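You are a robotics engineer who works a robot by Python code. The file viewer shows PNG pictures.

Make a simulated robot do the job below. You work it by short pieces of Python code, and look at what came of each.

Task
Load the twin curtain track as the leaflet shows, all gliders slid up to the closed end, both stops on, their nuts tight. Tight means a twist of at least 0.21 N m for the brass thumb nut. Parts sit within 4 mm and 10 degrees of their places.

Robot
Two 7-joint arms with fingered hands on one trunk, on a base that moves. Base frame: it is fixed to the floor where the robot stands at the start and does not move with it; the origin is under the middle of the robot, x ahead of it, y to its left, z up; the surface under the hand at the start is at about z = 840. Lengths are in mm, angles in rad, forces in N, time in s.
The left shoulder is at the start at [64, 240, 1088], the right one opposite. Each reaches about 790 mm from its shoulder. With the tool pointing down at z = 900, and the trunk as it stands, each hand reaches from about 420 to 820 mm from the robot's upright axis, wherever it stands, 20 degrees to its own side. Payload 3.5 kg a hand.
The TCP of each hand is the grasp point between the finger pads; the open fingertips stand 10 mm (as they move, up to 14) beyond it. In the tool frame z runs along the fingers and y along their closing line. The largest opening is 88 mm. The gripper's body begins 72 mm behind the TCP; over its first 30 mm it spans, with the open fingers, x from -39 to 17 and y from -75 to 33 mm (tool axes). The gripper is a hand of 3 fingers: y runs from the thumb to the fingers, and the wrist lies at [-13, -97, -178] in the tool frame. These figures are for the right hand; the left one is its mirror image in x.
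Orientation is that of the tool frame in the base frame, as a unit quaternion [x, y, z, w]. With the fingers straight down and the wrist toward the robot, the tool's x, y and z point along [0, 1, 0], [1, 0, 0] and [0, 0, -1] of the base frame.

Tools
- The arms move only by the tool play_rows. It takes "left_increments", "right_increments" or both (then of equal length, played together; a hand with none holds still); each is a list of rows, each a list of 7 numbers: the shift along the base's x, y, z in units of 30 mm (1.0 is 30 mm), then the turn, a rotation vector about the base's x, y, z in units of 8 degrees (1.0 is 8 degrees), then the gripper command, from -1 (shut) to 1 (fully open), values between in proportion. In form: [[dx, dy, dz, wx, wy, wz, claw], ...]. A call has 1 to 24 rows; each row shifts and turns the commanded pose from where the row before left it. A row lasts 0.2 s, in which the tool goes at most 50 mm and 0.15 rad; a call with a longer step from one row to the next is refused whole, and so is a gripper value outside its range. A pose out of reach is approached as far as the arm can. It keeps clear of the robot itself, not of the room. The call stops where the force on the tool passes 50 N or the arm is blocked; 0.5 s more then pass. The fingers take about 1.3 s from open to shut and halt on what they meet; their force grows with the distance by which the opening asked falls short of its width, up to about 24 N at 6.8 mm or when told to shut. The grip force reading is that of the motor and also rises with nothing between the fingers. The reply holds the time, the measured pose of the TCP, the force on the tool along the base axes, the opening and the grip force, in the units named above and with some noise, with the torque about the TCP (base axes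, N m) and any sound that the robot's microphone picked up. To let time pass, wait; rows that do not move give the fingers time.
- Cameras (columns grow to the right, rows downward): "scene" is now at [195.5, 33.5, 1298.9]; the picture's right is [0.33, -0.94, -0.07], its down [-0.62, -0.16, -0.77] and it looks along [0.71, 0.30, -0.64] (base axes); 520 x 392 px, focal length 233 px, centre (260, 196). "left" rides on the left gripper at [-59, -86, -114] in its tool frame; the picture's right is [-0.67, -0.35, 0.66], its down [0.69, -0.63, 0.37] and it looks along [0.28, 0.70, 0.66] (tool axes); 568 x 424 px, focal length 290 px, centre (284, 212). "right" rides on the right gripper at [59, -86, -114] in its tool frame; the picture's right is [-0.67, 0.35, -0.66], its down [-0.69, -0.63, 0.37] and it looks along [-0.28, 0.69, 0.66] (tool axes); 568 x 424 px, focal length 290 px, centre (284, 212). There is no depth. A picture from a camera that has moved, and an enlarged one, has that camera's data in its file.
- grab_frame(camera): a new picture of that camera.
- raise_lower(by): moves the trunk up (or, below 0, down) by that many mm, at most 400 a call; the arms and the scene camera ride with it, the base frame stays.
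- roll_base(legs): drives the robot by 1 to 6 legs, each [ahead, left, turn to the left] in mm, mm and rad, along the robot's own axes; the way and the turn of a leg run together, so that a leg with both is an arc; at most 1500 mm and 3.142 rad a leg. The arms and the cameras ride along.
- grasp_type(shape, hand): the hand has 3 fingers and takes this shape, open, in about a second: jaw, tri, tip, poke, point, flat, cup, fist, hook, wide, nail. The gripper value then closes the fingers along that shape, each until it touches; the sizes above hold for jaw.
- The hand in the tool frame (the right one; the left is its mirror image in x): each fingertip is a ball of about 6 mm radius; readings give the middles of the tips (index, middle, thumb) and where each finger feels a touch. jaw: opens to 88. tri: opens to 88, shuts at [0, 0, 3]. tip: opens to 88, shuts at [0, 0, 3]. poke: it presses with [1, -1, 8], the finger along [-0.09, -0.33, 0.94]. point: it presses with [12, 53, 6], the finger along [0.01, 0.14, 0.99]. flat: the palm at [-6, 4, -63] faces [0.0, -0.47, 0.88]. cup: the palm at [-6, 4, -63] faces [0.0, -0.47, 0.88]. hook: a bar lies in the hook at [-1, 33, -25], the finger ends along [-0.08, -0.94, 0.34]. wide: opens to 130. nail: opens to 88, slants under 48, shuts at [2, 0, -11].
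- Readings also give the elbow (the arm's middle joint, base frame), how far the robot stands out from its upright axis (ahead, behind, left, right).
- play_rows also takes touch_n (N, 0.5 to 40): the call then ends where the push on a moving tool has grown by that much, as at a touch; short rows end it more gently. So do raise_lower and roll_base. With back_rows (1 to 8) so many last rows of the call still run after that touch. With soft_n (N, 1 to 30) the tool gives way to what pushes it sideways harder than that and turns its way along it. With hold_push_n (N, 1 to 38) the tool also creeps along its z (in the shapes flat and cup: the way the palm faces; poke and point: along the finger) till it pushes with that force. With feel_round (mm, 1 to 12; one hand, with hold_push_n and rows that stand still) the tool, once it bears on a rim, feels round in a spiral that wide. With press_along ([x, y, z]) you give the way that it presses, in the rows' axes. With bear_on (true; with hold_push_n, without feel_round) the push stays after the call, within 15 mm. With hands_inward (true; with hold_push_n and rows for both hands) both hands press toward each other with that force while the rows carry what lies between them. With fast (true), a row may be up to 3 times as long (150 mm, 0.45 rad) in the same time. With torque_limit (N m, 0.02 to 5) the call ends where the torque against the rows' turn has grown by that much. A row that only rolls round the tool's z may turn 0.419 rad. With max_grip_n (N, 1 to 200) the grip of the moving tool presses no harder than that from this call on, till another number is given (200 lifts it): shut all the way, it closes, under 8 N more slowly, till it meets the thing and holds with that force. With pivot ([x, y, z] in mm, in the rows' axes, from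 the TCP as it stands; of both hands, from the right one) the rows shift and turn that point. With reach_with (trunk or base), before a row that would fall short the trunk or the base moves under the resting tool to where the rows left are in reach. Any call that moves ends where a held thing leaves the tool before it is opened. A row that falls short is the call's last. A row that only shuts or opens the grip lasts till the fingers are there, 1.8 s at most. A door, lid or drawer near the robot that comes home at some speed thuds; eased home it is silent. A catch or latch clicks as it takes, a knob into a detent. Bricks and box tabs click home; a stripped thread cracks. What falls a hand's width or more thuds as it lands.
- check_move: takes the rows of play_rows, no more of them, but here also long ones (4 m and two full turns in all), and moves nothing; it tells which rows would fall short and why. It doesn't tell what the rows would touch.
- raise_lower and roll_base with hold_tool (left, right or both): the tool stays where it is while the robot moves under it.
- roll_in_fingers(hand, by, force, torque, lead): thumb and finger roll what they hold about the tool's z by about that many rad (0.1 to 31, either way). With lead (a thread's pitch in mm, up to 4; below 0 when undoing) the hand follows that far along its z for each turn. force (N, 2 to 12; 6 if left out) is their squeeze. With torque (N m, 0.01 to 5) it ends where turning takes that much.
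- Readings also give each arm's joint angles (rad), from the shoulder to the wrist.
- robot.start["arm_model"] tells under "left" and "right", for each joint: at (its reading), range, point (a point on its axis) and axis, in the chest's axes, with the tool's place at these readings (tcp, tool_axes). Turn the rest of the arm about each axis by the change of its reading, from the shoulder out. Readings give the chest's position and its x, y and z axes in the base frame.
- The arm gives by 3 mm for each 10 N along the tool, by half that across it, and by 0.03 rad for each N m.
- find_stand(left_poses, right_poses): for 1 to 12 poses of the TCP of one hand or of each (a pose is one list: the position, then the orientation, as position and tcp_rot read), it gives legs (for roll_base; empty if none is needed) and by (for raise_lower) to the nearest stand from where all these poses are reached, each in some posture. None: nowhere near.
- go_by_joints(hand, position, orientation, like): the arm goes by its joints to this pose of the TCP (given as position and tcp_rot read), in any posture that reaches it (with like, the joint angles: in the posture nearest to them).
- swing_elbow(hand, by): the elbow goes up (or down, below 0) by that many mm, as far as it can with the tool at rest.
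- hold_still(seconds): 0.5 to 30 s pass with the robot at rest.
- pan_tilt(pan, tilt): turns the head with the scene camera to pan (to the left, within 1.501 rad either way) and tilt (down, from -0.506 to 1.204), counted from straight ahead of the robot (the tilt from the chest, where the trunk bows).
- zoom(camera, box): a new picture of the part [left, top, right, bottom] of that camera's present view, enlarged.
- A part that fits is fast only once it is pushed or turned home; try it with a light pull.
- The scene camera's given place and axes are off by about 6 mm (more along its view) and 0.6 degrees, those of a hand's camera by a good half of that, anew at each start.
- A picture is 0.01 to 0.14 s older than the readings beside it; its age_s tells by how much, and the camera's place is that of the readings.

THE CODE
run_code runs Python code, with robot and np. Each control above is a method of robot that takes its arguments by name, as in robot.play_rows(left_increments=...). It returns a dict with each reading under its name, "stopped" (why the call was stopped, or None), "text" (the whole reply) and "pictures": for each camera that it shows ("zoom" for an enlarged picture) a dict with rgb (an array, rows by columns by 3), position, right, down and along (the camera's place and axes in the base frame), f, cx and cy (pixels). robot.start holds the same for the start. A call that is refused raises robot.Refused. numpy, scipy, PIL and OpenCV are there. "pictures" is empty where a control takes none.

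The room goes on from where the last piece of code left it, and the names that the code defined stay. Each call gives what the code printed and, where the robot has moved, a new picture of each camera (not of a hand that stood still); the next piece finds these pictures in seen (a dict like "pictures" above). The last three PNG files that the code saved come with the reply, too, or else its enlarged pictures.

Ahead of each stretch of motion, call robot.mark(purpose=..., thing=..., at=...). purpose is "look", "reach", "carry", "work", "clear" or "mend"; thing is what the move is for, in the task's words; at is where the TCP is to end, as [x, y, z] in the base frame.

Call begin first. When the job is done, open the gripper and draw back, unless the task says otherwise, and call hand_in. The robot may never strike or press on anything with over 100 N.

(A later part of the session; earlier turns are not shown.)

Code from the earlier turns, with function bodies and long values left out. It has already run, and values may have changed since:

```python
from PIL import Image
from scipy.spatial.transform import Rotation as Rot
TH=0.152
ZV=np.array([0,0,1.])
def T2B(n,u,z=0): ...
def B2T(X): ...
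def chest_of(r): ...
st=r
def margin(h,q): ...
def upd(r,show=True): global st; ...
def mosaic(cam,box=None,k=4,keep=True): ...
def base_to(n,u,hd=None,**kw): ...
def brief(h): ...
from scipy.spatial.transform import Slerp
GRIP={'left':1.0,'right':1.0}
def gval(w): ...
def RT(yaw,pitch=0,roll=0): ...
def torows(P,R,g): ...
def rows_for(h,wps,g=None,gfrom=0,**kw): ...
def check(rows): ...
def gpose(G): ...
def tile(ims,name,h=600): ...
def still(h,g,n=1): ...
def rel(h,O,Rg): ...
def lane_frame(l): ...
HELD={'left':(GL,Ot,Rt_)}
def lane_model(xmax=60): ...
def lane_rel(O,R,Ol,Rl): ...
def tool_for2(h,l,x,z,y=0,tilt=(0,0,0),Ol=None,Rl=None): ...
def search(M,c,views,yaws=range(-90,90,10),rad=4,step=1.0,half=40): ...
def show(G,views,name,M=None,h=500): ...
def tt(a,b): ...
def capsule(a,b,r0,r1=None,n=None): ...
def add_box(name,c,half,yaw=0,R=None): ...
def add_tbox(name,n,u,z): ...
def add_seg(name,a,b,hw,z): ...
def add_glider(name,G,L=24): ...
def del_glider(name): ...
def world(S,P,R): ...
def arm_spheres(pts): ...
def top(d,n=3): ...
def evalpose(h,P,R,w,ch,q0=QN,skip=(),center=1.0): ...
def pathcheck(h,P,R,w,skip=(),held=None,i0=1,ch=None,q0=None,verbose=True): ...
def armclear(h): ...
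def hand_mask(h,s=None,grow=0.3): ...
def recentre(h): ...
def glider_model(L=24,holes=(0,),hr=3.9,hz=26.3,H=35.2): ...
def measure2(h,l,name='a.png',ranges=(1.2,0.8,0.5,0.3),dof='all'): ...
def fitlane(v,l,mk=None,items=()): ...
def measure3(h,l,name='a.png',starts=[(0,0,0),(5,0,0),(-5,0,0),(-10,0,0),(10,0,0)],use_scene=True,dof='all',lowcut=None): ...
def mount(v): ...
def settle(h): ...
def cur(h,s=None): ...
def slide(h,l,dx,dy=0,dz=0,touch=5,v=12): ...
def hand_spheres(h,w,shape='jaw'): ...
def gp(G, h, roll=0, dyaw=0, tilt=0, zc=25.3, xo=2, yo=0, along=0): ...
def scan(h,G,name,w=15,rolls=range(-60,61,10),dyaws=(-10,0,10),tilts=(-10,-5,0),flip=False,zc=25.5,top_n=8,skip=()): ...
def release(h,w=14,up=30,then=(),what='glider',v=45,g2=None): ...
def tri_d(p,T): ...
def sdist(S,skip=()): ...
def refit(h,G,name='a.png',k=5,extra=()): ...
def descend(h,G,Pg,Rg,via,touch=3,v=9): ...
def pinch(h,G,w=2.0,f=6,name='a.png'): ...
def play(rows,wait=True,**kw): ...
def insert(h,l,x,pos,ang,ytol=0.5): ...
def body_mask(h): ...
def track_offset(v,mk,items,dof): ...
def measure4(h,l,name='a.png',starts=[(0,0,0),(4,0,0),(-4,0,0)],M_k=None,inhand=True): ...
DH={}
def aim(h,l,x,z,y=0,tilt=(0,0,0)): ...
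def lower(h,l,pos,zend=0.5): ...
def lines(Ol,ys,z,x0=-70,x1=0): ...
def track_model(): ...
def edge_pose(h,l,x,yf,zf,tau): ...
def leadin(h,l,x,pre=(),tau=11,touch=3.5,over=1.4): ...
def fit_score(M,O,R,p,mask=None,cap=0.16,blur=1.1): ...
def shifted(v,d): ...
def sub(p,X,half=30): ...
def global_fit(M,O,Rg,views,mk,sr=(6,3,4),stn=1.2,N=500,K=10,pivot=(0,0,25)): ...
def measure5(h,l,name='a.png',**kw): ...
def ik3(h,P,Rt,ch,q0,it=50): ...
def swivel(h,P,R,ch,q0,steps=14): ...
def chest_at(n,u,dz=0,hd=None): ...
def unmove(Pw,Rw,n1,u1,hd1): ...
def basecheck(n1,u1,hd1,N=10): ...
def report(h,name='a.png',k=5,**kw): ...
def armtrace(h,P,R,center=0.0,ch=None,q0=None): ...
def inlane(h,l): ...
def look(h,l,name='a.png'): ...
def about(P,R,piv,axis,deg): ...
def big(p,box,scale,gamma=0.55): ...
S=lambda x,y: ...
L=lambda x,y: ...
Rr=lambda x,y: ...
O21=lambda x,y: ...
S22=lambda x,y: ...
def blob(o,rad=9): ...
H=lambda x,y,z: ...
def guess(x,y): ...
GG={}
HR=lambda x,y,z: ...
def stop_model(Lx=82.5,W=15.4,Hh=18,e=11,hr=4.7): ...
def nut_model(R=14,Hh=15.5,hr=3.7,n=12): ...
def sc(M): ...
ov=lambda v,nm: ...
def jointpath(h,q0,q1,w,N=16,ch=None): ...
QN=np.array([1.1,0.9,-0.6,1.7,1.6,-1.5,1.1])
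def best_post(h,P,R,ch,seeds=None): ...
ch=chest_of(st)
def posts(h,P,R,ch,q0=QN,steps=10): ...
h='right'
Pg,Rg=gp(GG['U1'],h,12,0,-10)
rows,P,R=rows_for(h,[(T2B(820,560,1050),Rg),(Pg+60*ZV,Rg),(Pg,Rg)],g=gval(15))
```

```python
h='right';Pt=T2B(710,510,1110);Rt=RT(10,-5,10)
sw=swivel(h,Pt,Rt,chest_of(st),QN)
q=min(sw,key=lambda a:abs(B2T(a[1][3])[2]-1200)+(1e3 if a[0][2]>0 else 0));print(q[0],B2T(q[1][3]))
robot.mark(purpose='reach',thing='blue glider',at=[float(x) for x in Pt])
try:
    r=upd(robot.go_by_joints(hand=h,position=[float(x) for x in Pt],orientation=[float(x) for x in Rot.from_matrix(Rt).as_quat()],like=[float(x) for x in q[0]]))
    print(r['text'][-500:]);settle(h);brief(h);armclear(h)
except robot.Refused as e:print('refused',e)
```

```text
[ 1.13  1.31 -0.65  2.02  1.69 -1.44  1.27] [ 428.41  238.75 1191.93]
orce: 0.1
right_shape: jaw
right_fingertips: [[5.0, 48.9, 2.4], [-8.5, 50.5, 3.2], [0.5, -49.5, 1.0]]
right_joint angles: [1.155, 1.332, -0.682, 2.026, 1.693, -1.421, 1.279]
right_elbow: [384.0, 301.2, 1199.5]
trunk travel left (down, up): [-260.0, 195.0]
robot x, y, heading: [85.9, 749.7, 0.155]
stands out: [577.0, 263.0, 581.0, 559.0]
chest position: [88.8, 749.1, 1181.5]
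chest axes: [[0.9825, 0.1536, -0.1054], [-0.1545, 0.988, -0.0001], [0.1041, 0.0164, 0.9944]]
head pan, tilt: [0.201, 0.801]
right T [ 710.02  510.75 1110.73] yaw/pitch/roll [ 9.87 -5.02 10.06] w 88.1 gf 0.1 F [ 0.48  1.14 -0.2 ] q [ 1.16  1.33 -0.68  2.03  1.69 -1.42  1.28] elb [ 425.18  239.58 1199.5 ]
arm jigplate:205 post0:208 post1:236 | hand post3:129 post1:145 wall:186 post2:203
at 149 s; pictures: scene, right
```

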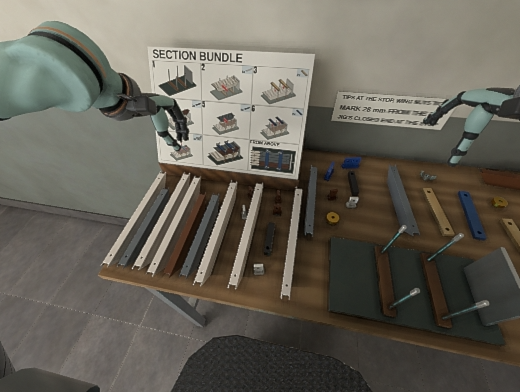

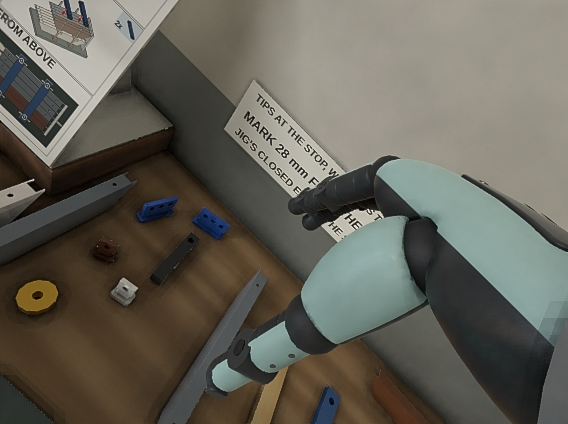

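```python
MR24=mosaic('right',box=[0,150,284,340],k=5);
for ro,dy,ti in[(-35,0,-5),(-35,0,-10),(-35,8,-10),(-40,8,-10),(-30,8,-10),(-45,0,-10)]:
    P,R=gp(GG['B4'],'left',ro,dy,ti,along=-1.5);print(ro,dy,ti,top(sdist(world(hand_spheres('left',15),P,R),('B4','B4_foot')),4))
def two(wl,wr,gl=None,gr=None,**kw):
    N=max(len(rows_for('left',wl,**kw)[0]),len(rows_for('right',wr,**kw)[0]))
    a=rows_for('left',wl,g=gl,n=N,**kw);b=rows_for('right',wr,g=gr,n=N,**kw)
    return {'left':a[0],'right':b[0]},{'left':a[1:],'right':b[1:]}
GR={'left':gp(GG['B4'],'left',-38,5,-10,along=-1.5),'right':gp(GG['U1'],'right',12,0,-10)}
up={'left':T2B(-4,8,36),'right':T2B(-3,-3,32)}
wl=[(GR['left'][0]+T2B(-10,40,110),GR['left'][1]),(GR['left'][0]+up['left'],GR['left'][1],25)]
wr=[(GR['right'][0]+T2B(-25,-10,100),GR['right'][1]),(GR['right'][0]+up['right'],GR['right'][1],25)]
rows,PR=two(wl,wr,gval(16),gval(16))
for hh in rows:pathcheck(hh,*PR[hh],16 if hh=='left' else 30);armtrace(hh,*PR[hh],0.1)
print(check(rows))
```

```text
-35 0 -5 B3:6 table:17 B3_foot:18 SB:22
-35 0 -10 B3:7 table:17 B3_foot:19 SB:20
-35 8 -10 B3:10 table:17 B3_foot:19 SB:19
-40 8 -10 B3:10 C2:18 table:18 B3_foot:19
-30 8 -10 B3:10 table:17 B3_foot:20 SB:20
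-45 0 -10 B3:7 C2:16 table:17 B3_foot:18
10 rows | hand B4:20@10 B3:29@10 C2:37@10 C1:43@10 SB:43@10 | arm leftsects:80@10 G4:90@10 | held  | margin 0.23 ik err 0.0
1 [ 657.  963. 1079.] [ 1.25  1.56 -0.95  2.23  1.63 -1.26  1.53] 0.0 leftsects:301 C3:311 elb [ 375. 1236. 1242.]
2 [ 662.  933. 1057.] [ 1.18  1.49 -0.96  2.26  1.45 -1.17  1.66] 0.0 leftsects:288 G4:295 elb [ 389. 1233. 1222.]
3 [ 666.  903. 1036.] [ 1.11  1.4  -0.96  2.28  1.25 -1.11  1.8 ] 0.0 leftsects:261 G4:261 elb [ 404. 1227. 1196.]
4 [ 671.  872. 1014.] [ 1.02  1.3  -0.96  2.27  1.04 -1.07  1.92] 0.0 leftsects:226 G4:227 elb [ 417. 1218. 1162.]
5 [675. 842. 993.] [ 0.92  1.17 -0.94  2.25  0.83 -1.05  2.02] 0.0 leftsects:185 G4:191 elb [ 426. 1204. 1121.]
6 [679. 822. 973.] [ 0.85  1.07 -0.93  2.21  0.69 -1.03  2.05] 0.0 leftsects:150 G4:160 elb [ 428. 1191. 1086.]
7 [680. 812. 954.] [ 0.81  1.   -0.94  2.17  0.63 -1.03  2.04] 0.0 leftsects:130 G4:139 elb [ 429. 1181. 1067.]
8 [682. 804. 934.] [ 0.78  0.95 -0.95  2.13  0.57 -1.02  2.03] 0.0 leftsects:111 G4:120 elb [ 428. 1171. 1050.]
9 [683. 796. 915.] [ 0.74  0.89 -0.96  2.08  0.51 -1.    2.01] 0.0 leftsects:93 G4:101 elb [ 426. 1161. 1033.]
10 [684. 792. 906.] [ 0.73  0.86 -0.96  2.06  0.49 -0.99  1.99] 0.0 leftsects:83 G4:91 elb [ 424. 1156. 1024.]
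10 rows | hand wall:18@10 U1:22@10 SA:33@10 U1_foot:44@10 table:47@10 | arm post1:33@10 post0:49@10 | held  | margin 0.52 ik err 0.0
1 [ 725.  516. 1099.] [ 1.15  1.27 -0.7   1.97  1.64 -1.4   1.25] 0.0 jigplate:190 post0:197 elb [ 437.  246. 1186.]
2 [ 755.  528. 1074.] [ 1.13  1.16 -0.73  1.86  1.54 -1.35  1.19] 0.0 jigplate:164 post0:176 elb [ 456.  262. 1164.]
3 [ 784.  539. 1050.] [ 1.12  1.06 -0.75  1.74  1.46 -1.29  1.11] 0.0 jigplate:138 post0:152 elb [ 472.  281. 1144.]
4 [ 814.  550. 1025.] [ 1.12  0.96 -0.77  1.61  1.39 -1.22  1.01] 0.0 jigplate:114 post0:129 elb [ 487.  302. 1126.]
5 [ 844.  562. 1001.] [ 1.13  0.85 -0.78  1.44  1.34 -1.13  0.9 ] 0.0 jigplate:95 post1:104 elb [ 501.  327. 1112.]
6 [872. 572. 977.] [ 1.14  0.75 -0.79  1.27  1.31 -1.03  0.77] 0.0 post1:81 jigplate:84 elb [ 514.  354. 1101.]
7 [887. 578. 954.] [ 1.15  0.68 -0.8   1.14  1.29 -0.96  0.67] 0.0 post1:64 post0:71 elb [ 520.  372. 1093.]
8 [894. 580. 933.] [ 1.14  0.64 -0.8   1.06  1.28 -0.9   0.61] 0.0 post1:50 post0:61 elb [ 522.  384. 1085.]
9 [901. 582. 912.] [ 1.14  0.59 -0.81  0.97  1.28 -0.84  0.53] 0.0 post1:38 post0:52 elb [ 524.  397. 1078.]
10 [904. 583. 902.] [ 1.14  0.56 -0.81  0.91  1.28 -0.81  0.49] 0.0 post1:32 post0:48 elb [ 526.  405. 1076.]
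every row is in reach
left fingertips at the last pose, as now bent (base frame): [[571.0, 884.0, 909.0], [569.0, 896.0, 901.0], [542.0, 881.0, 902.0]]
right fingertips at the last pose, as now bent (base frame): [[848.0, 736.0, 908.0], [855.0, 724.0, 905.0], [760.0, 695.0, 891.0]]
at 149 s; pictures: scene, 758_zoom.png, 759_zoom.png, 760_zoom.png
```

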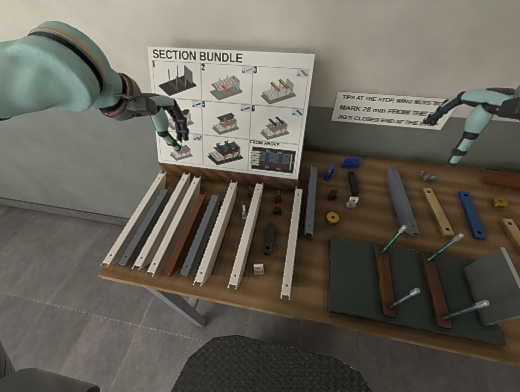

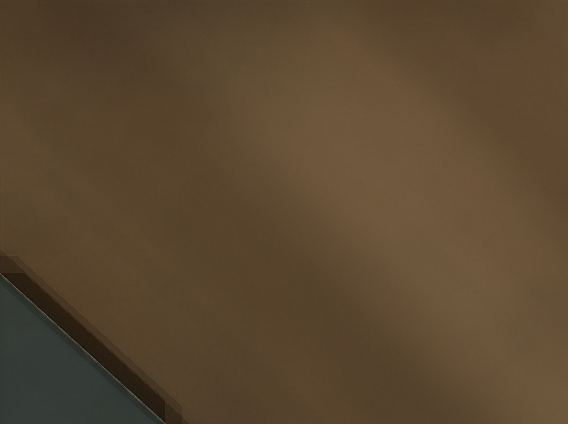

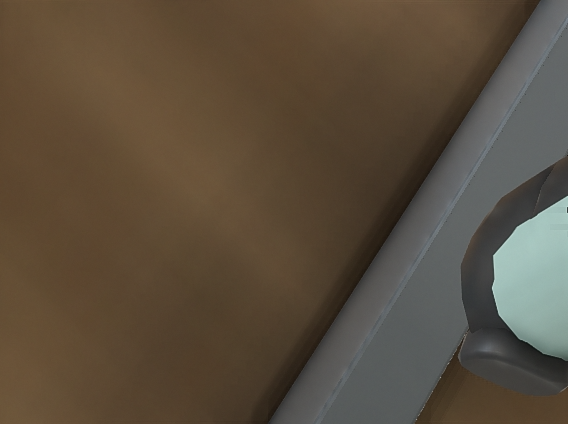

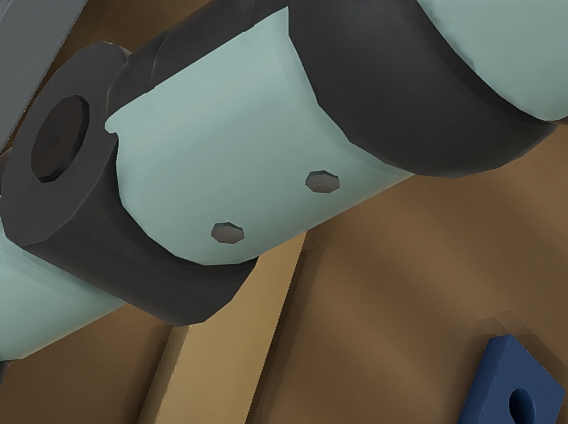

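```python
robot.mark(purpose='reach',thing='blue glider and brown glider',at=[float(x) for x in GR['right'][0]])
r=play(rows)
for hh in rows:armclear(hh)
G1=refit('right',GG['U1'],'a.png',k=3.2);G2=refit('left',GG['B4'],'b.png')
tile([np.array(Image.open(f)) for f in('a.png','b.png')],'a.png',600);import os;os.remove('b.png')
```

```text
left T [683.07 791.8  904.8 ] yaw/pitch/roll [  5.11  -9.98 -38.32] w 14.0 gf 0.0 F [-1.05 -0.24  0.2 ] q [ 0.76  0.89 -1.01  2.07  0.46 -0.99  2.06] elb [ 427.49 1161.46 1038.2 ]
right T [903.72 583.19 901.3 ] yaw/pitch/roll [13.4  -9.74 11.96] w 15.6 gf 0.0 F [-0.26 -0.37 -0.3 ] q [ 1.13  0.57 -0.81  0.93  1.28 -0.82  0.5 ] elb [ 523.37  399.16 1078.6 ]
  off aim [-0.57  0.28 -0.72]
  off aim [ 0.26 -1.24 -0.1 ]
arm leftsects:93 G4:97 C3:98 | hand B4:19 B3:30 C2:36 C1:43
arm post1:36 post0:51 jigplate:72 | hand U1:18 wall:25 SA:37 U1_foot:43
refit [184, 184, 184, 184, 184] [906.07 585.43 841.  ] 13.1 moved [-0.99  0.56  0.  ]
refit [63, 62, 62, 62, 62] [686.9  785.63 841.  ] 0.8 moved [-1.04  0.67  0.  ]
at 152 s; pictures: scene, right, left, a.png
```

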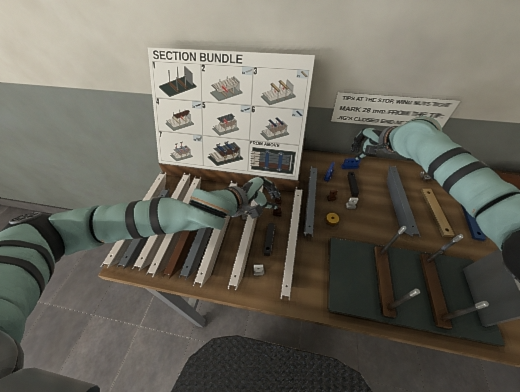

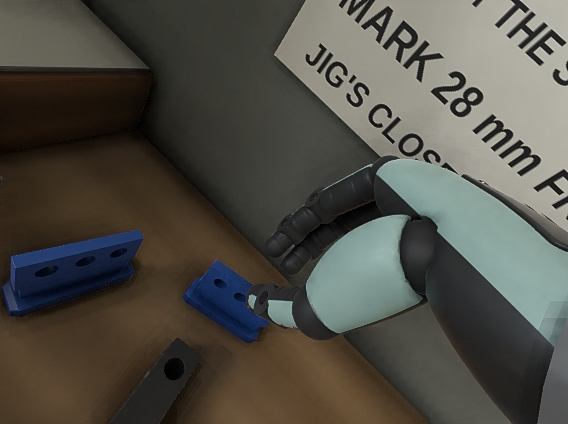

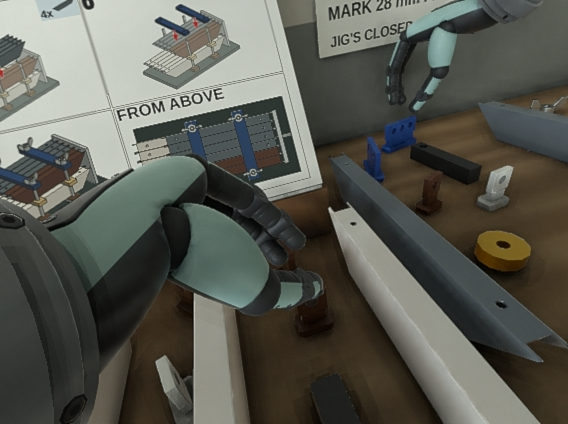

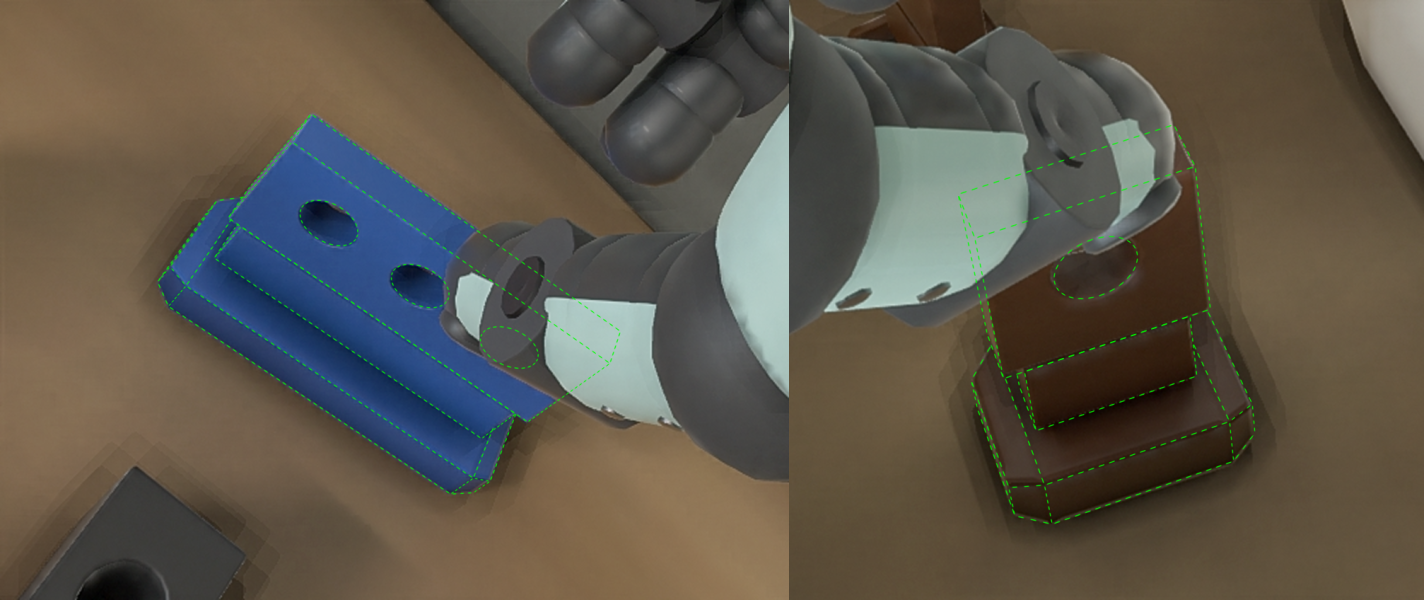

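```python
GR={'left':gp(G2,'left',-38,5,-8,along=-1.5),'right':gp(G1,'right',12,0,-6)}
wl=[(GR['left'][0]+T2B(0,2,14),GR['left'][1],12),(GR['left'][0],GR['left'][1],8)]
wr=[(GR['right'][0]+T2B(0,0,14),GR['right'][1],12),(GR['right'][0],GR['right'][1],8)]
rows,PR=two(wl,wr,rnd=0.3)
for hh,G in(('left',G2),('right',G1)):
    pathcheck(hh,*PR[hh],st[hh+'_width']);Pg,Rg=GR[hh];Ot,Rt_=Rg.T@(G['c']-Pg),Rg.T@gpose(G)[1]
    print('tips at grasp',((np.array(st[hh+'_fingertips'])-Ot)@Rt_).round(1).tolist())
print(check(rows))
```

```text
5 rows | hand B4:4@5 B3:11@5 B4_foot:11@5 table:17@5 C2:18@5 | arm leftsects:59@5 G4:62@5 | held  | margin 0.46 ik err 0.0
tips at grasp [[6.4, 15.0, 31.0], [-5.7, 14.2, 22.2], [5.0, -13.7, 26.2]]
5 rows | hand U1:5@5 U1_foot:12@5 SA:16@5 table:18@5 wall:21@5 | arm post1:27@5 post0:50@5 | held  | margin 0.66 ik err 0.0
tips at grasp [[-6.4, 14.4, 27.7], [6.5, 14.5, 25.0], [-2.0, -14.3, 24.5]]
every row is in reach
left fingertips at the last pose, as now bent (base frame): [[576.0, 877.0, 873.0], [574.0, 889.0, 865.0], [547.0, 874.0, 867.0]]
right fingertips at the last pose, as now bent (base frame): [[817.0, 728.0, 869.0], [823.0, 716.0, 866.0], [793.0, 713.0, 864.0]]
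at 152 s; pictures: scene
```

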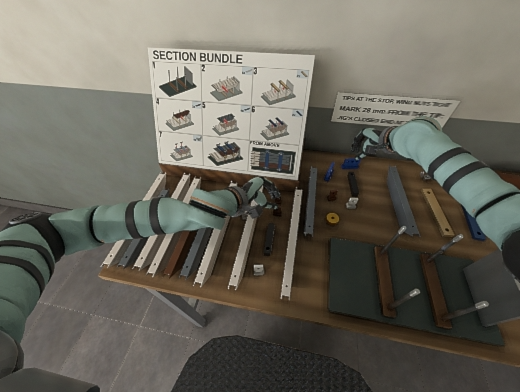

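```python
def pinch2(GS,w=0.6,f=7,name='a.png',**kw):
    pre={}
    for hh,G in GS.items():
        pre[hh]=rel(hh,*gpose(G));Ot,Rt_=pre[hh];print(hh,'tips before',((np.array(st[hh+'_fingertips'])-Ot)@Rt_).round(1).tolist())
    r=play({hh:still(hh,gval(w)) for hh in GS},max_grip_n=f);ims=[]
    for hh,G in GS.items():
        print(st[hh+'_fingertips'],st.get(hh+'_touch'));Ot,Rt_=pre[hh]
        y=Rt_[:,1]*np.sign(Rt_[1,1]);dR=Rot.align_vectors([[0,1,0]],[y])[0].as_matrix();piv=Ot+Rt_@np.array([0,0,25.])
        HELD[hh]=(G['M'],piv+dR@(Ot-piv),dR@Rt_);recentre(hh)
        M,a,b=HELD[hh];HELD[hh]=(M,a+np.array([0,-0.7,0]),b)
        report(hh,name=name,k=5 if G['M'].L<30 else 3.2);ims.append(np.array(Image.open(name)))
    tile(ims,name,650)
r=play(rows,touch_n=3)
if not r['stopped']:
    pinch2({'left':G2,'right':G1})
```

```text
left T [687.45 784.76 871.1 ] yaw/pitch/roll [  5.6   -8.27 -38.12] w 14.0 gf 0.1 F [0.03 0.2  0.  ] q [ 0.74  0.83 -1.04  1.98  0.39 -0.94  2.07] elb [ 428.48 1147.45 1021.3 ]
right T [906.83 586.96 869.4 ] yaw/pitch/roll [13.05 -6.37 11.95] w 15.6 gf 0.0 F [-0.51 -0.02  0.6 ] q [ 1.16  0.48 -0.81  0.75  1.33 -0.8   0.39] elb [ 527.9   426.08 1073.6 ]
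  off aim [-0.4   1.05  1.93]
  off aim [-0.42  0.43 -0.51]
left tips before [[5.4, 14.6, 33.0], [-6.7, 13.9, 24.2], [3.9, -14.1, 28.0]]
right tips before [[-6.8, 14.1, 27.2], [6.0, 14.2, 24.6], [-2.6, -14.6, 23.9]]
left T [687.35 784.77 871.2 ] yaw/pitch/roll [  5.6   -8.27 -38.12] w 0.3 gf 5.1 F [ 0.89 -1.45  0.2 ] q [ 0.74  0.83 -1.04  1.98  0.39 -0.94  2.07] elb [ 428.48 1147.45 1021.3 ]
right T [905.32 589.01 869.1 ] yaw/pitch/roll [13.05 -6.37 11.95] w 1.8 gf 5.3 F [-0.94 -0.87 -1.  ] q [ 1.15  0.48 -0.81  0.77  1.33 -0.81  0.4 ] elb [ 531.3   427.79 1075.5 ]
  off aim [ 0.   -0.1   0.12]
  off aim [-0.19  0.58  0.93]
[[-4.6, 7.3, 4.1], [10.0, 6.2, 2.8], [0.8, -7.2, 2.1]] [[-4.7, 3.1, 2.6], [9.7, 2.2, 3.0], [-1.1, -3.2, 3.2]]
scores [46, 45, 44, 44, 34, 34, 33]
tips in part frame [[7.4, 7.6, 30.1], [-4.9, 8.0, 22.0], [1.4, -6.4, 26.4]] normal in tool [0.11 0.99 0.08]
[[4.7, 7.9, 2.9], [-9.1, 6.7, 2.7], [0.5, -6.3, 1.9]] [[5.7, 2.7, 3.2], [-9.2, 2.7, 1.9], [-0.1, -2.8, 2.3]]
scores [146, 145, 145, 145, 145, 145, 145]
tips in part frame [[-7.0, 8.5, 27.5], [6.5, 9.0, 24.7], [-1.3, -5.1, 26.4]] normal in tool [-0.12  0.99  0.06]
at 156 s; pictures: scene, right, left, a.png
```

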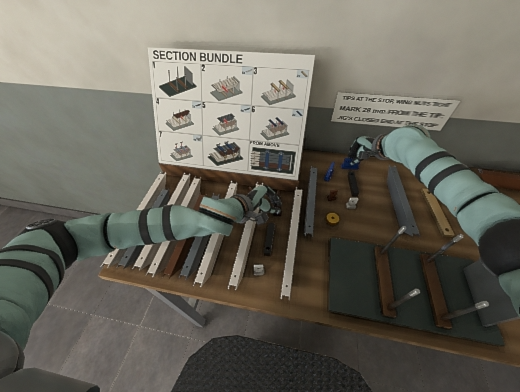

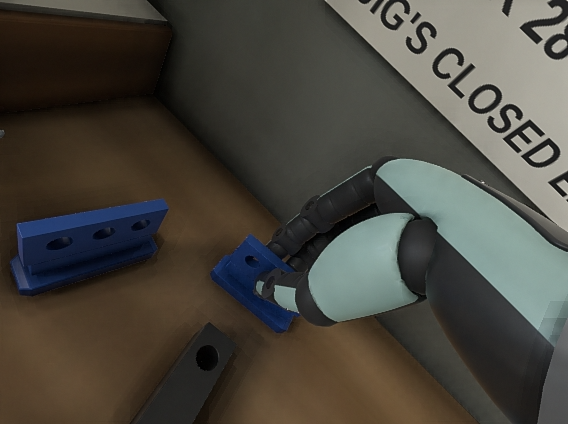

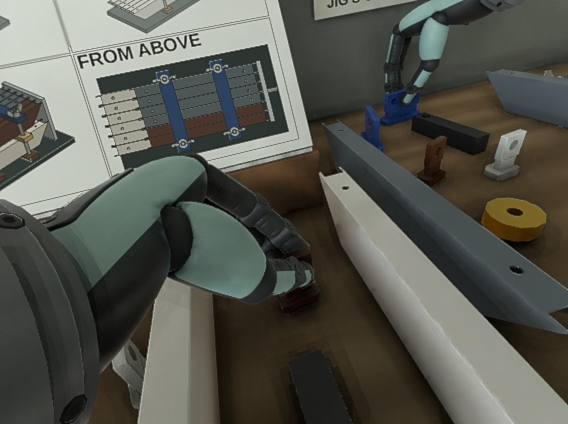

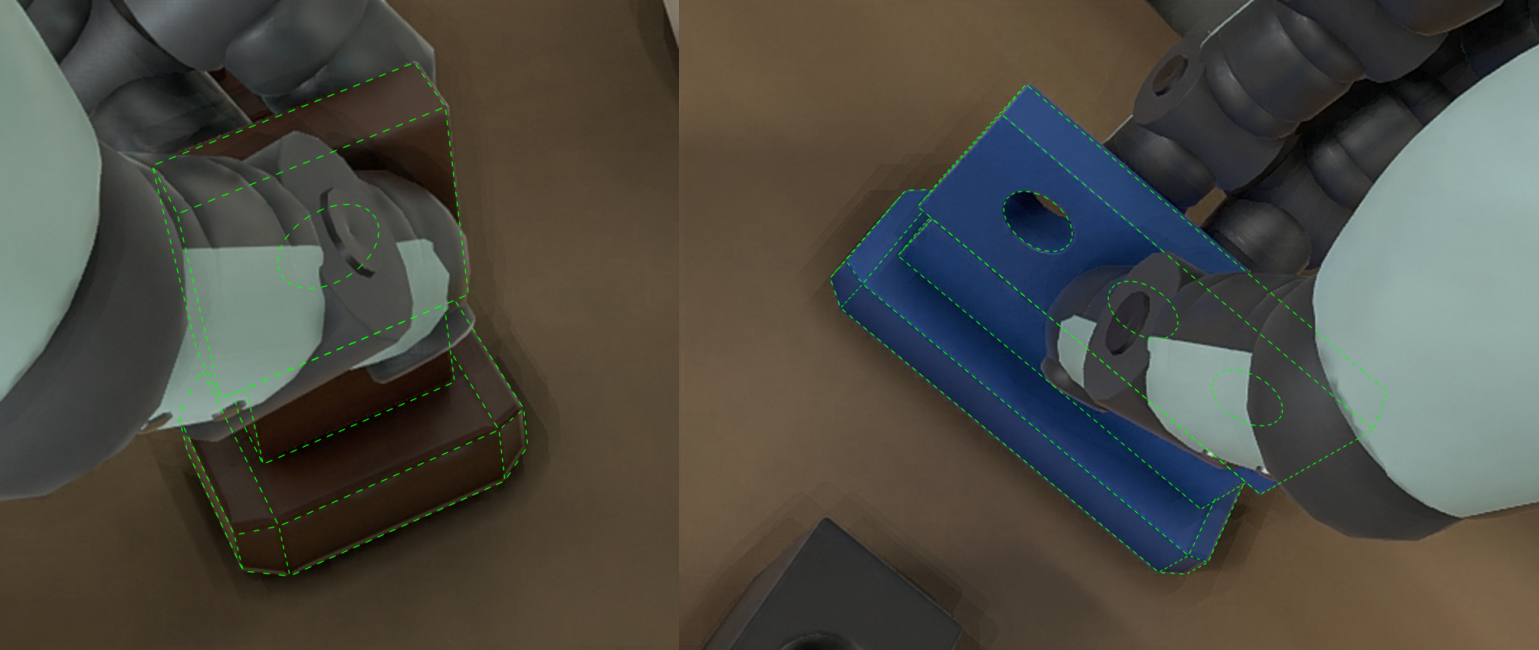

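```python
LOADST=(70,50)
def travel(h,ro=None,z=1060):
    x,y,hd=st['robot x, y, heading'];b=B2T([x,y,0])
    return T2B(b[0]+(480 if h=='right' else 490),b[1]+(-190 if h=='right' else 190),z)
def level(h):
    # tool orientation that holds the part upright and along the lanes
    return aim(h,'F',0,0)[1]
def liftrows(ups={},zr=1060):
    W={}
    for hh in('left','right'):
        P0,R0=cur(hh);W[hh]=[(P0+ups.get(hh,T2B(0,0,45)),R0,22),(P0+ups.get(hh,T2B(0,0,45))+0.25*(travel(hh)-P0)*[1,1,0]+110*ZV,Slerp([0,1],Rot.from_matrix([R0,level(hh)]))(0.4).as_matrix()),(travel(hh),level(hh))]
    return two(W['left'],W['right'])
del_glider('B4');del_glider('U1')
rows,PR=liftrows({'left':T2B(-4,2,48),'right':T2B(-3,0,45)})
for hh in rows:pathcheck(hh,*PR[hh],1,held=HELD[hh],i0=2);armtrace(hh,*PR[hh],0.1)
print(check(rows))
```

```text
10 rows | hand B3:23@2 C2:29@2 C1:33@2 table:35@2 SB:37@2 | arm leftsects:79@2 G4:81@2 | held table:18@2 B3:30@2 B3_foot:30@2 | margin 0.3 ik err 0.0
1 [686. 786. 881.] [ 0.74  0.83 -1.03  1.99  0.42 -0.95  2.05] 0.0 C3:74 G4:74 elb [ 429. 1148. 1023.]
2 [685. 786. 898.] [ 0.75  0.85 -1.01  2.03  0.48 -1.    2.05] 0.0 leftsects:85 G4:88 elb [ 431. 1151. 1029.]
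3 [683. 788. 916.] [ 0.77  0.87 -0.98  2.07  0.54 -1.04  2.04] 0.0 leftsects:96 G4:104 elb [ 434. 1155. 1036.]
4 [683. 794. 943.] [ 0.8   0.92 -0.95  2.13  0.64 -1.07  2.03] 0.0 leftsects:117 G4:129 elb [ 437. 1164. 1053.]
5 [683. 804. 977.] [ 0.86  0.99 -0.91  2.17  0.76 -1.08  2.01] 0.0 leftsects:142 G4:162 elb [ 440. 1176. 1078.]
6 [ 683.  815. 1010.] [ 0.91  1.07 -0.87  2.21  0.89 -1.08  1.98] 0.0 leftsects:168 G4:196 elb [ 440. 1187. 1104.]
7 [ 684.  836. 1033.] [ 0.94  1.17 -0.83  2.22  1.   -1.01  1.9 ] 0.0 leftsects:194 G4:223 elb [ 430. 1203. 1129.]
8 [ 686.  868. 1045.] [ 0.92  1.29 -0.81  2.2   1.12 -0.87  1.74] 0.0 leftsects:221 G4:239 elb [ 408. 1223. 1154.]
9 [ 688.  901. 1055.] [ 0.92  1.42 -0.81  2.16  1.27 -0.72  1.54] 0.0 leftsects:247 G4:255 elb [ 385. 1237. 1180.]
10 [ 688.  918. 1060.] [ 0.92  1.47 -0.81  2.14  1.38 -0.66  1.41] 0.0 leftsects:254 G4:264 elb [ 374. 1242. 1192.]
10 rows | hand wall:31@2 SA:34@2 table:40@2 U2:50@2 U2_foot:58@2 | arm post1:36@2 post0:54@2 | held table:21@2 SA:26@2 U2:31@2 | margin 0.31 ik err 0.0
1 [905. 588. 881.] [ 1.17  0.48 -0.81  0.76  1.34 -0.83  0.4 ] 0.0 post1:31 post0:51 elb [ 532.  428. 1078.]
2 [903. 588. 902.] [ 1.18  0.52 -0.81  0.84  1.33 -0.88  0.48] 0.0 post1:42 post0:58 elb [ 532.  418. 1085.]
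3 [894. 586. 930.] [ 1.18  0.59 -0.81  0.99  1.32 -0.96  0.61] 0.0 post1:56 post0:66 elb [ 529.  398. 1093.]
4 [875. 582. 968.] [ 1.17  0.7  -0.81  1.19  1.33 -1.08  0.79] 0.0 post1:79 post0:83 elb [ 523.  371. 1105.]
5 [ 855.  577. 1006.] [ 1.19  0.78 -0.79  1.35  1.36 -1.2   0.93] 0.0 jigplate:103 post0:104 elb [ 517.  349. 1120.]
6 [ 824.  571. 1029.] [ 1.17  0.88 -0.78  1.54  1.39 -1.28  1.07] 0.0 jigplate:114 post0:122 elb [ 504.  324. 1130.]
7 [ 782.  561. 1038.] [ 1.12  1.   -0.76  1.75  1.41 -1.34  1.22] 0.0 jigplate:125 post0:141 elb [ 483.  294. 1136.]
8 [ 741.  552. 1047.] [ 1.07  1.11 -0.74  1.94  1.43 -1.39  1.35] 0.0 jigplate:145 post1:161 elb [ 460.  269. 1146.]
9 [ 699.  543. 1056.] [ 1.03  1.22 -0.71  2.12  1.46 -1.42  1.47] 0.0 jigplate:166 post0:175 elb [ 436.  247. 1160.]
10 [ 678.  538. 1060.] [ 1.01  1.28 -0.69  2.2   1.48 -1.42  1.52] 0.0 jigplate:177 post0:182 elb [ 423.  237. 1169.]
every row is in reach
left fingertips at the last pose, as now bent (base frame): [[550.0, 1006.0, 1060.0], [548.0, 1018.0, 1051.0], [536.0, 1010.0, 1056.0]]
right fingertips at the last pose, as now bent (base frame): [[595.0, 641.0, 1058.0], [598.0, 628.0, 1055.0], [583.0, 633.0, 1056.0]]
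at 156 s; pictures: scene
```

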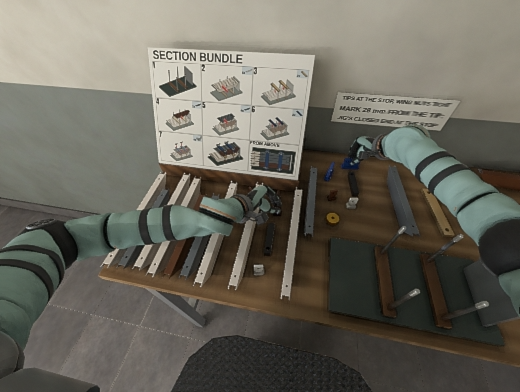

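```python
robot.mark(purpose='carry',thing='blue glider and brown glider',at=[float(x) for x in T2B(504,-145,882)])
r=play(rows)
LOADST=(70,60)
basecheck(*LOADST,TH);print(st['stands out'])
ims=[]
for hh in rows:
    report(hh,'a.png',k=5 if HELD[hh][0].L<30 else 3.2);ims.append(np.array(Image.open('a.png')))
tile(ims,'a.png',500)
```

```text
left T [ 687.12  917.34 1058.5 ] yaw/pitch/roll [ -1.5   -7.49 -37.91] w 0.0 gf 5.1 F [-0.72 -0.09  0.4 ] q [ 1.02  1.52 -0.93  2.16  1.34 -0.61  1.46] elb [ 370.25 1240.84 1206.7 ]
right T [ 678.37  537.89 1059.3 ] yaw/pitch/roll [ 6.5  -4.66 12.08] w 1.4 gf 5.0 F [ 0.2  -0.03  0.2 ] q [ 1.01  1.28 -0.67  2.2   1.5  -1.44  1.52] elb [ 423.53  236.09 1165.8 ]
  off aim [-1.39 -1.54 -0.92]
  off aim [-0.42 -1.1  -1.34]
left during base move: post3:51 post1:51 jigplate:69 post0:101
right during base move: sidewall:52 post1:59 jigplate:71 post3:75
[530.0, 263.0, 584.0, 558.0]
scores [64, 64, 64, 64, 64, 64, 64]
tips in part frame [[6.3, 7.2, 31.6], [-6.5, 7.2, 22.0], [1.2, -6.7, 26.2]] normal in tool [0.04 1.   0.09]
scores [201, 201, 201, 201, 201, 201, 200]
tips in part frame [[-5.8, 8.7, 27.2], [7.7, 8.5, 24.2], [-0.6, -5.2, 26.6]] normal in tool [-0.07  1.    0.03]
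at 159 s; pictures: scene, right, left, a.png
```

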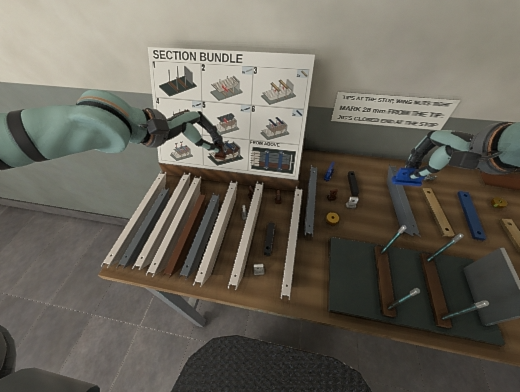

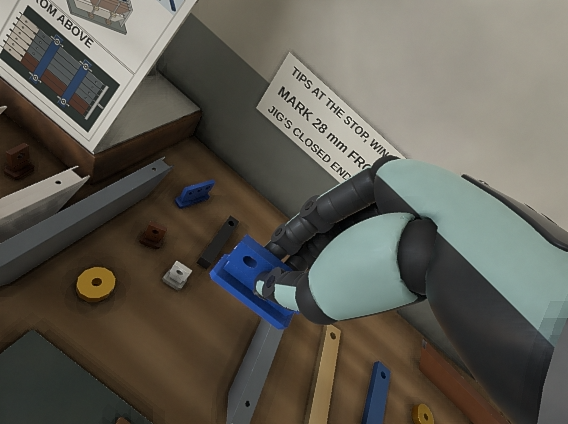

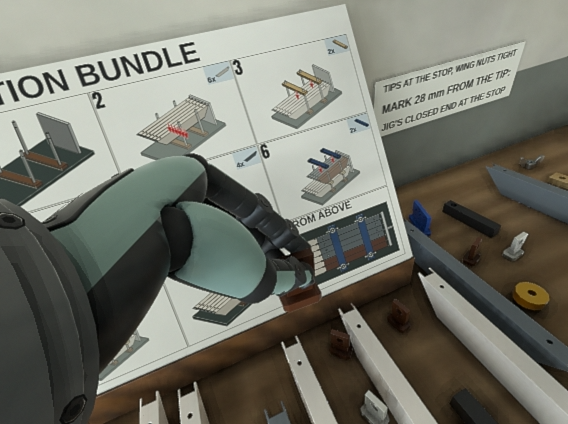

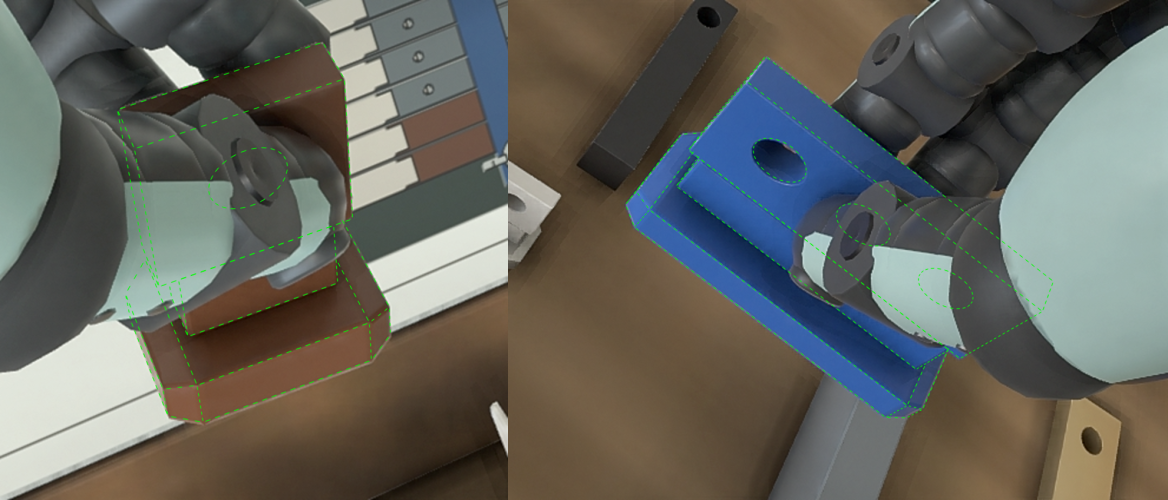

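```python
r=base_to(*LOADST);settle('left');settle('right')
h='right';l='F';DH[h]=np.zeros(3)
XL=-37
Ph,Rh=edge_pose(h,l,XL,-6.6,14.5,10);print(B2T(Ph))
wps=[(Ph+T2B(0,4,50),Rh,40),(Ph,Rh,18)]
rows,P,R=rows_for(h,wps)
pathcheck(h,P,R,1,held=HELD[h]);armtrace(h,P,R,0.1)
print(check({h:rows}))
```

```text
base [68.4  55.58] 0.155 out [530.0, 257.0, 584.0, 559.0]
[ 509.09 -145.43  899.17]
7 rows | hand trackF:21@7 studF:23@7 gF:35@7 studB:35@7 trackB:38@7 | arm sidewall:47@3 studF:159@7 | held trackF:4@7 studF:9@7 gF:18@5 | margin 0.31 ik err 0.0
1 [ 543. -135. 1041.] [ 0.98  1.27 -0.69  2.19  1.48 -1.43  1.53] 0.0 sidewall:51 studF:280 elb [ 291. -434. 1158.]
2 [ 530. -137. 1006.] [ 0.92  1.26 -0.72  2.2   1.46 -1.41  1.54] 0.0 sidewall:48 studF:253 elb [ 285. -437. 1145.]
3 [ 517. -140.  970.] [ 0.85  1.24 -0.75  2.2   1.43 -1.39  1.54] 0.0 sidewall:47 studF:224 elb [ 279. -438. 1130.]
4 [ 509. -142.  943.] [ 0.8   1.22 -0.77  2.18  1.39 -1.37  1.53] 0.0 sidewall:47 studF:200 elb [ 274. -438. 1117.]
5 [ 509. -143.  925.] [ 0.76  1.2  -0.78  2.17  1.33 -1.34  1.51] 0.0 sidewall:48 studF:183 elb [ 270. -437. 1107.]
6 [ 509. -145.  908.] [ 0.72  1.18 -0.79  2.15  1.28 -1.31  1.49] 0.0 sidewall:50 studF:167 elb [ 267. -435. 1097.]
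7 [ 509. -145.  899.] [ 0.71  1.17 -0.8   2.14  1.25 -1.29  1.48] 0.0 sidewall:50 studF:159 elb [ 265. -435. 1092.]
every row is in reach
right fingertips at the last pose, as now bent (base frame): [[531.0, -60.0, 896.0], [532.0, -73.0, 893.0], [518.0, -68.0, 898.0]]
at 164 s; pictures: scene, right, left
```

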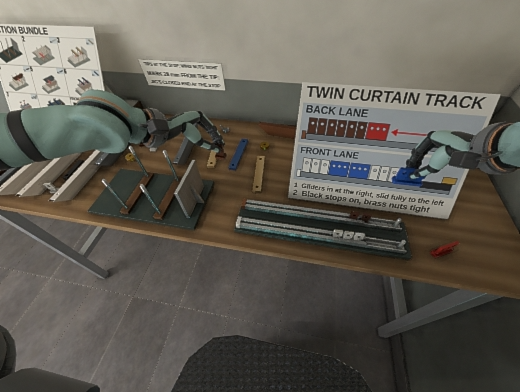

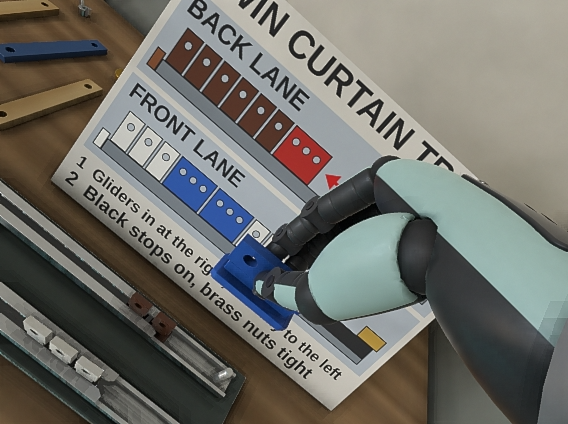

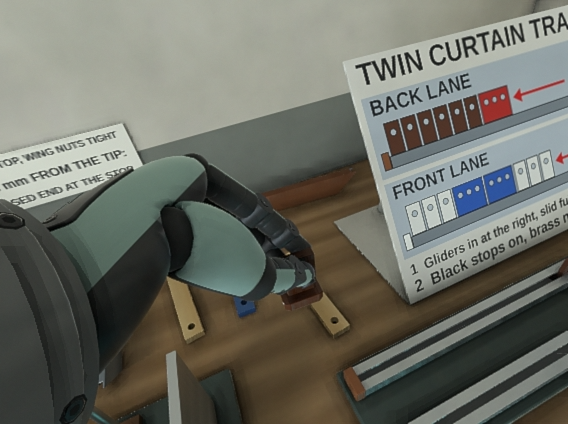

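```python
robot.mark(purpose='carry',thing='blue glider',at=[float(x) for x in aim(h,l,24,0)[0]])
r=play({h:rows});armclear(h)
measure5(h,l)
```

```text
right T [ 509.28 -144.58  898.1 ] yaw/pitch/roll [ 4.06  7.23 14.  ] w 1.4 gf 5.3 F [ 0.64  0.21 -0.2 ] q [ 0.71  1.19 -0.81  2.15  1.24 -1.27  1.49] elb [ 263.56 -436.44 1099.3 ]
  off aim [-0.02 -0.09 -0.14]
arm sidewall:48 studF:161 trackF:179 | hand trackF:21 studF:23 gF:35 studB:35
scores [390, 389, 389, 389, 389, 389, 389]
track seen [0.77 0.97 0.91] [ 0.   -0.05  0.  ] | part in lane [-36.65   0.88  16.05] [ 9.57 -1.97  0.62]
at 166 s; pictures: scene, right, a.png
```

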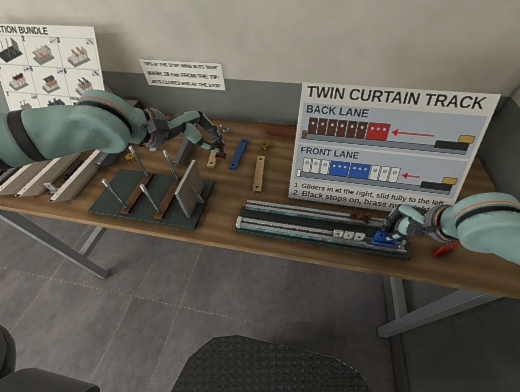

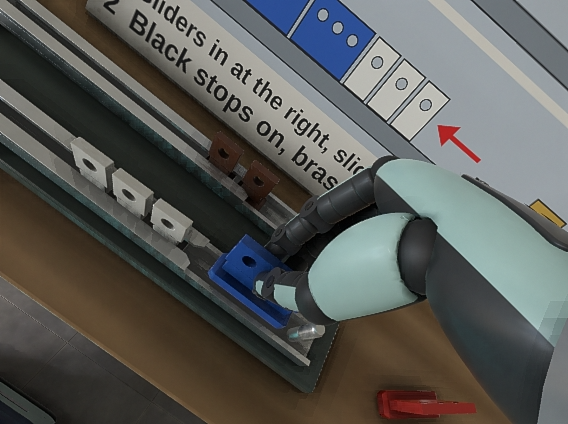

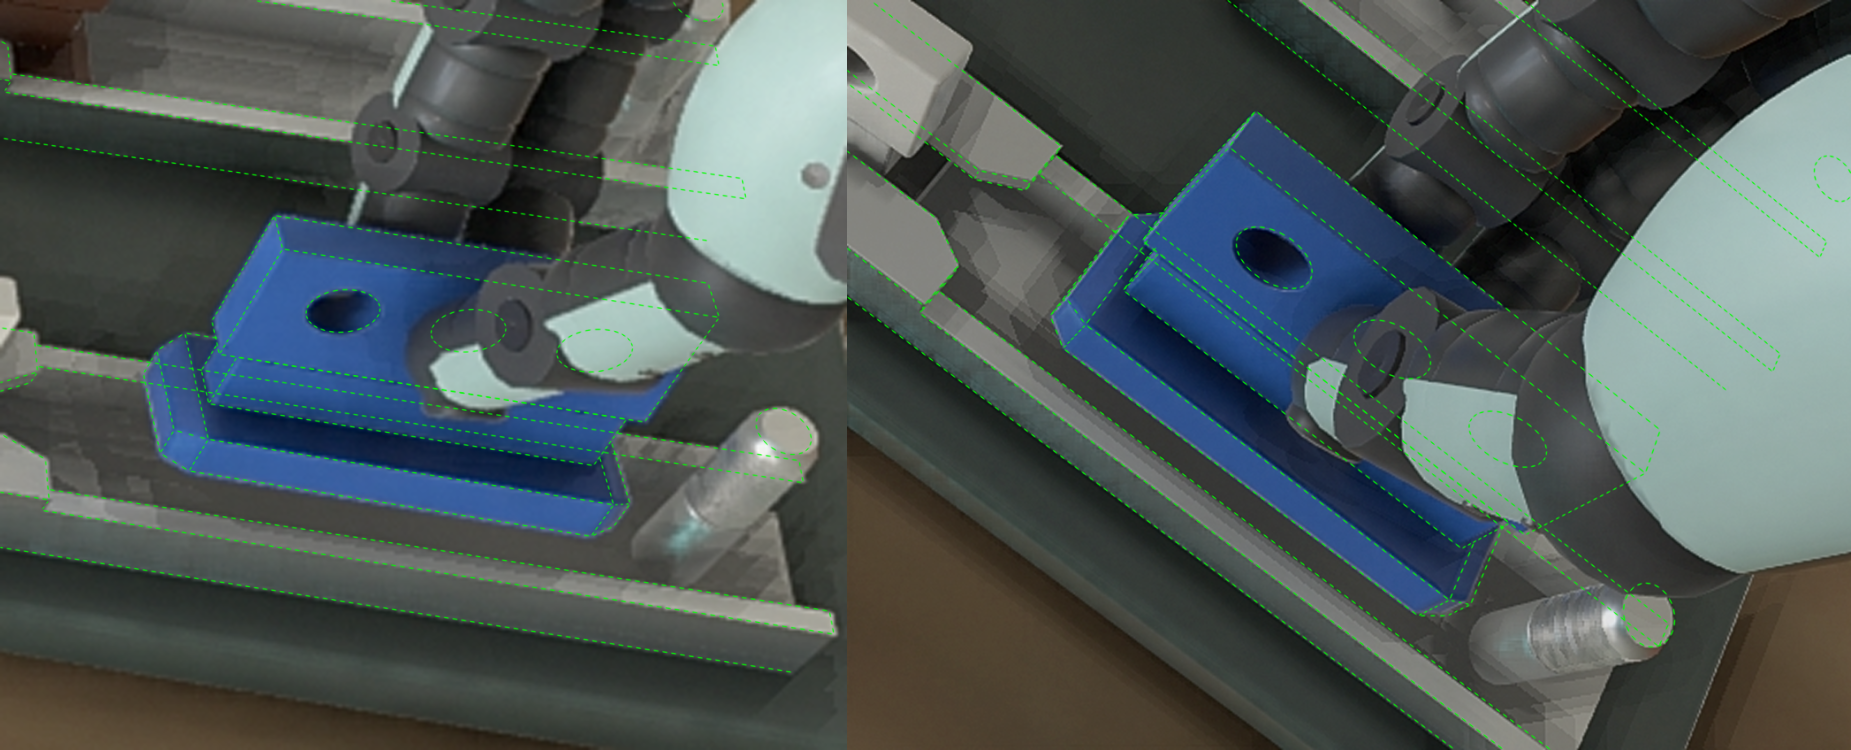

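```python
def leadin2(h,l,x,tau=11,touch=3.5,over=1.4,yend=-8.1,zend=0.5,pre=True):
    K=([edge_pose(h,l,x,-6.6,11.5,9)] if pre else[])+[edge_pose(h,l,x,-6.6,9.4,tau),edge_pose(h,l,x,-6.6,6.1,tau),edge_pose(h,l,x,-8.2,6.0,tau),edge_pose(h,l,x,-8.5-over,5.9,tau),edge_pose(h,l,x,-8.5-over,4.2,tau-3),edge_pose(h,l,x,-9.4,2.2,tau-7),edge_pose(h,l,x,yend,zend,0)]
    P0,R0=cur(h);rows=torows(np.array([P0]+[k[0] for k in K]),Rot.from_matrix([R0]+[k[1] for k in K]),GRIP[h])+still(h,GRIP[h],2)
    r=play({h:rows},touch_n=touch)
    if r.get(h+'_mean force') is not None:print('mean F in lane',lane_frame(l)[1].T@np.array(r[h+'_mean force']))
    return r
r=leadin2(h,l,XL);look(h,l)
```

```text
right T [ 505.21 -144.76  884.5 ] yaw/pitch/roll [ 3.4  -2.12 11.45] w 1.4 gf 5.8 F [ 0.19 -0.74  1.2 ] q [ 0.59  1.17 -0.8   2.23  0.92 -1.24  1.58] elb [ 247.68 -435.73 1075.  ]
  off aim [-0.11  1.   -0.57]
mean F in lane [-0.69  0.32  1.36]
in lane (array([-36.07,   0.01,  -0.07]), array([0.01, 0.12, 0.27])) F [ 0.19 -0.74  1.2 ] gf 5.8
at 169 s; pictures: scene, right, a.png
```

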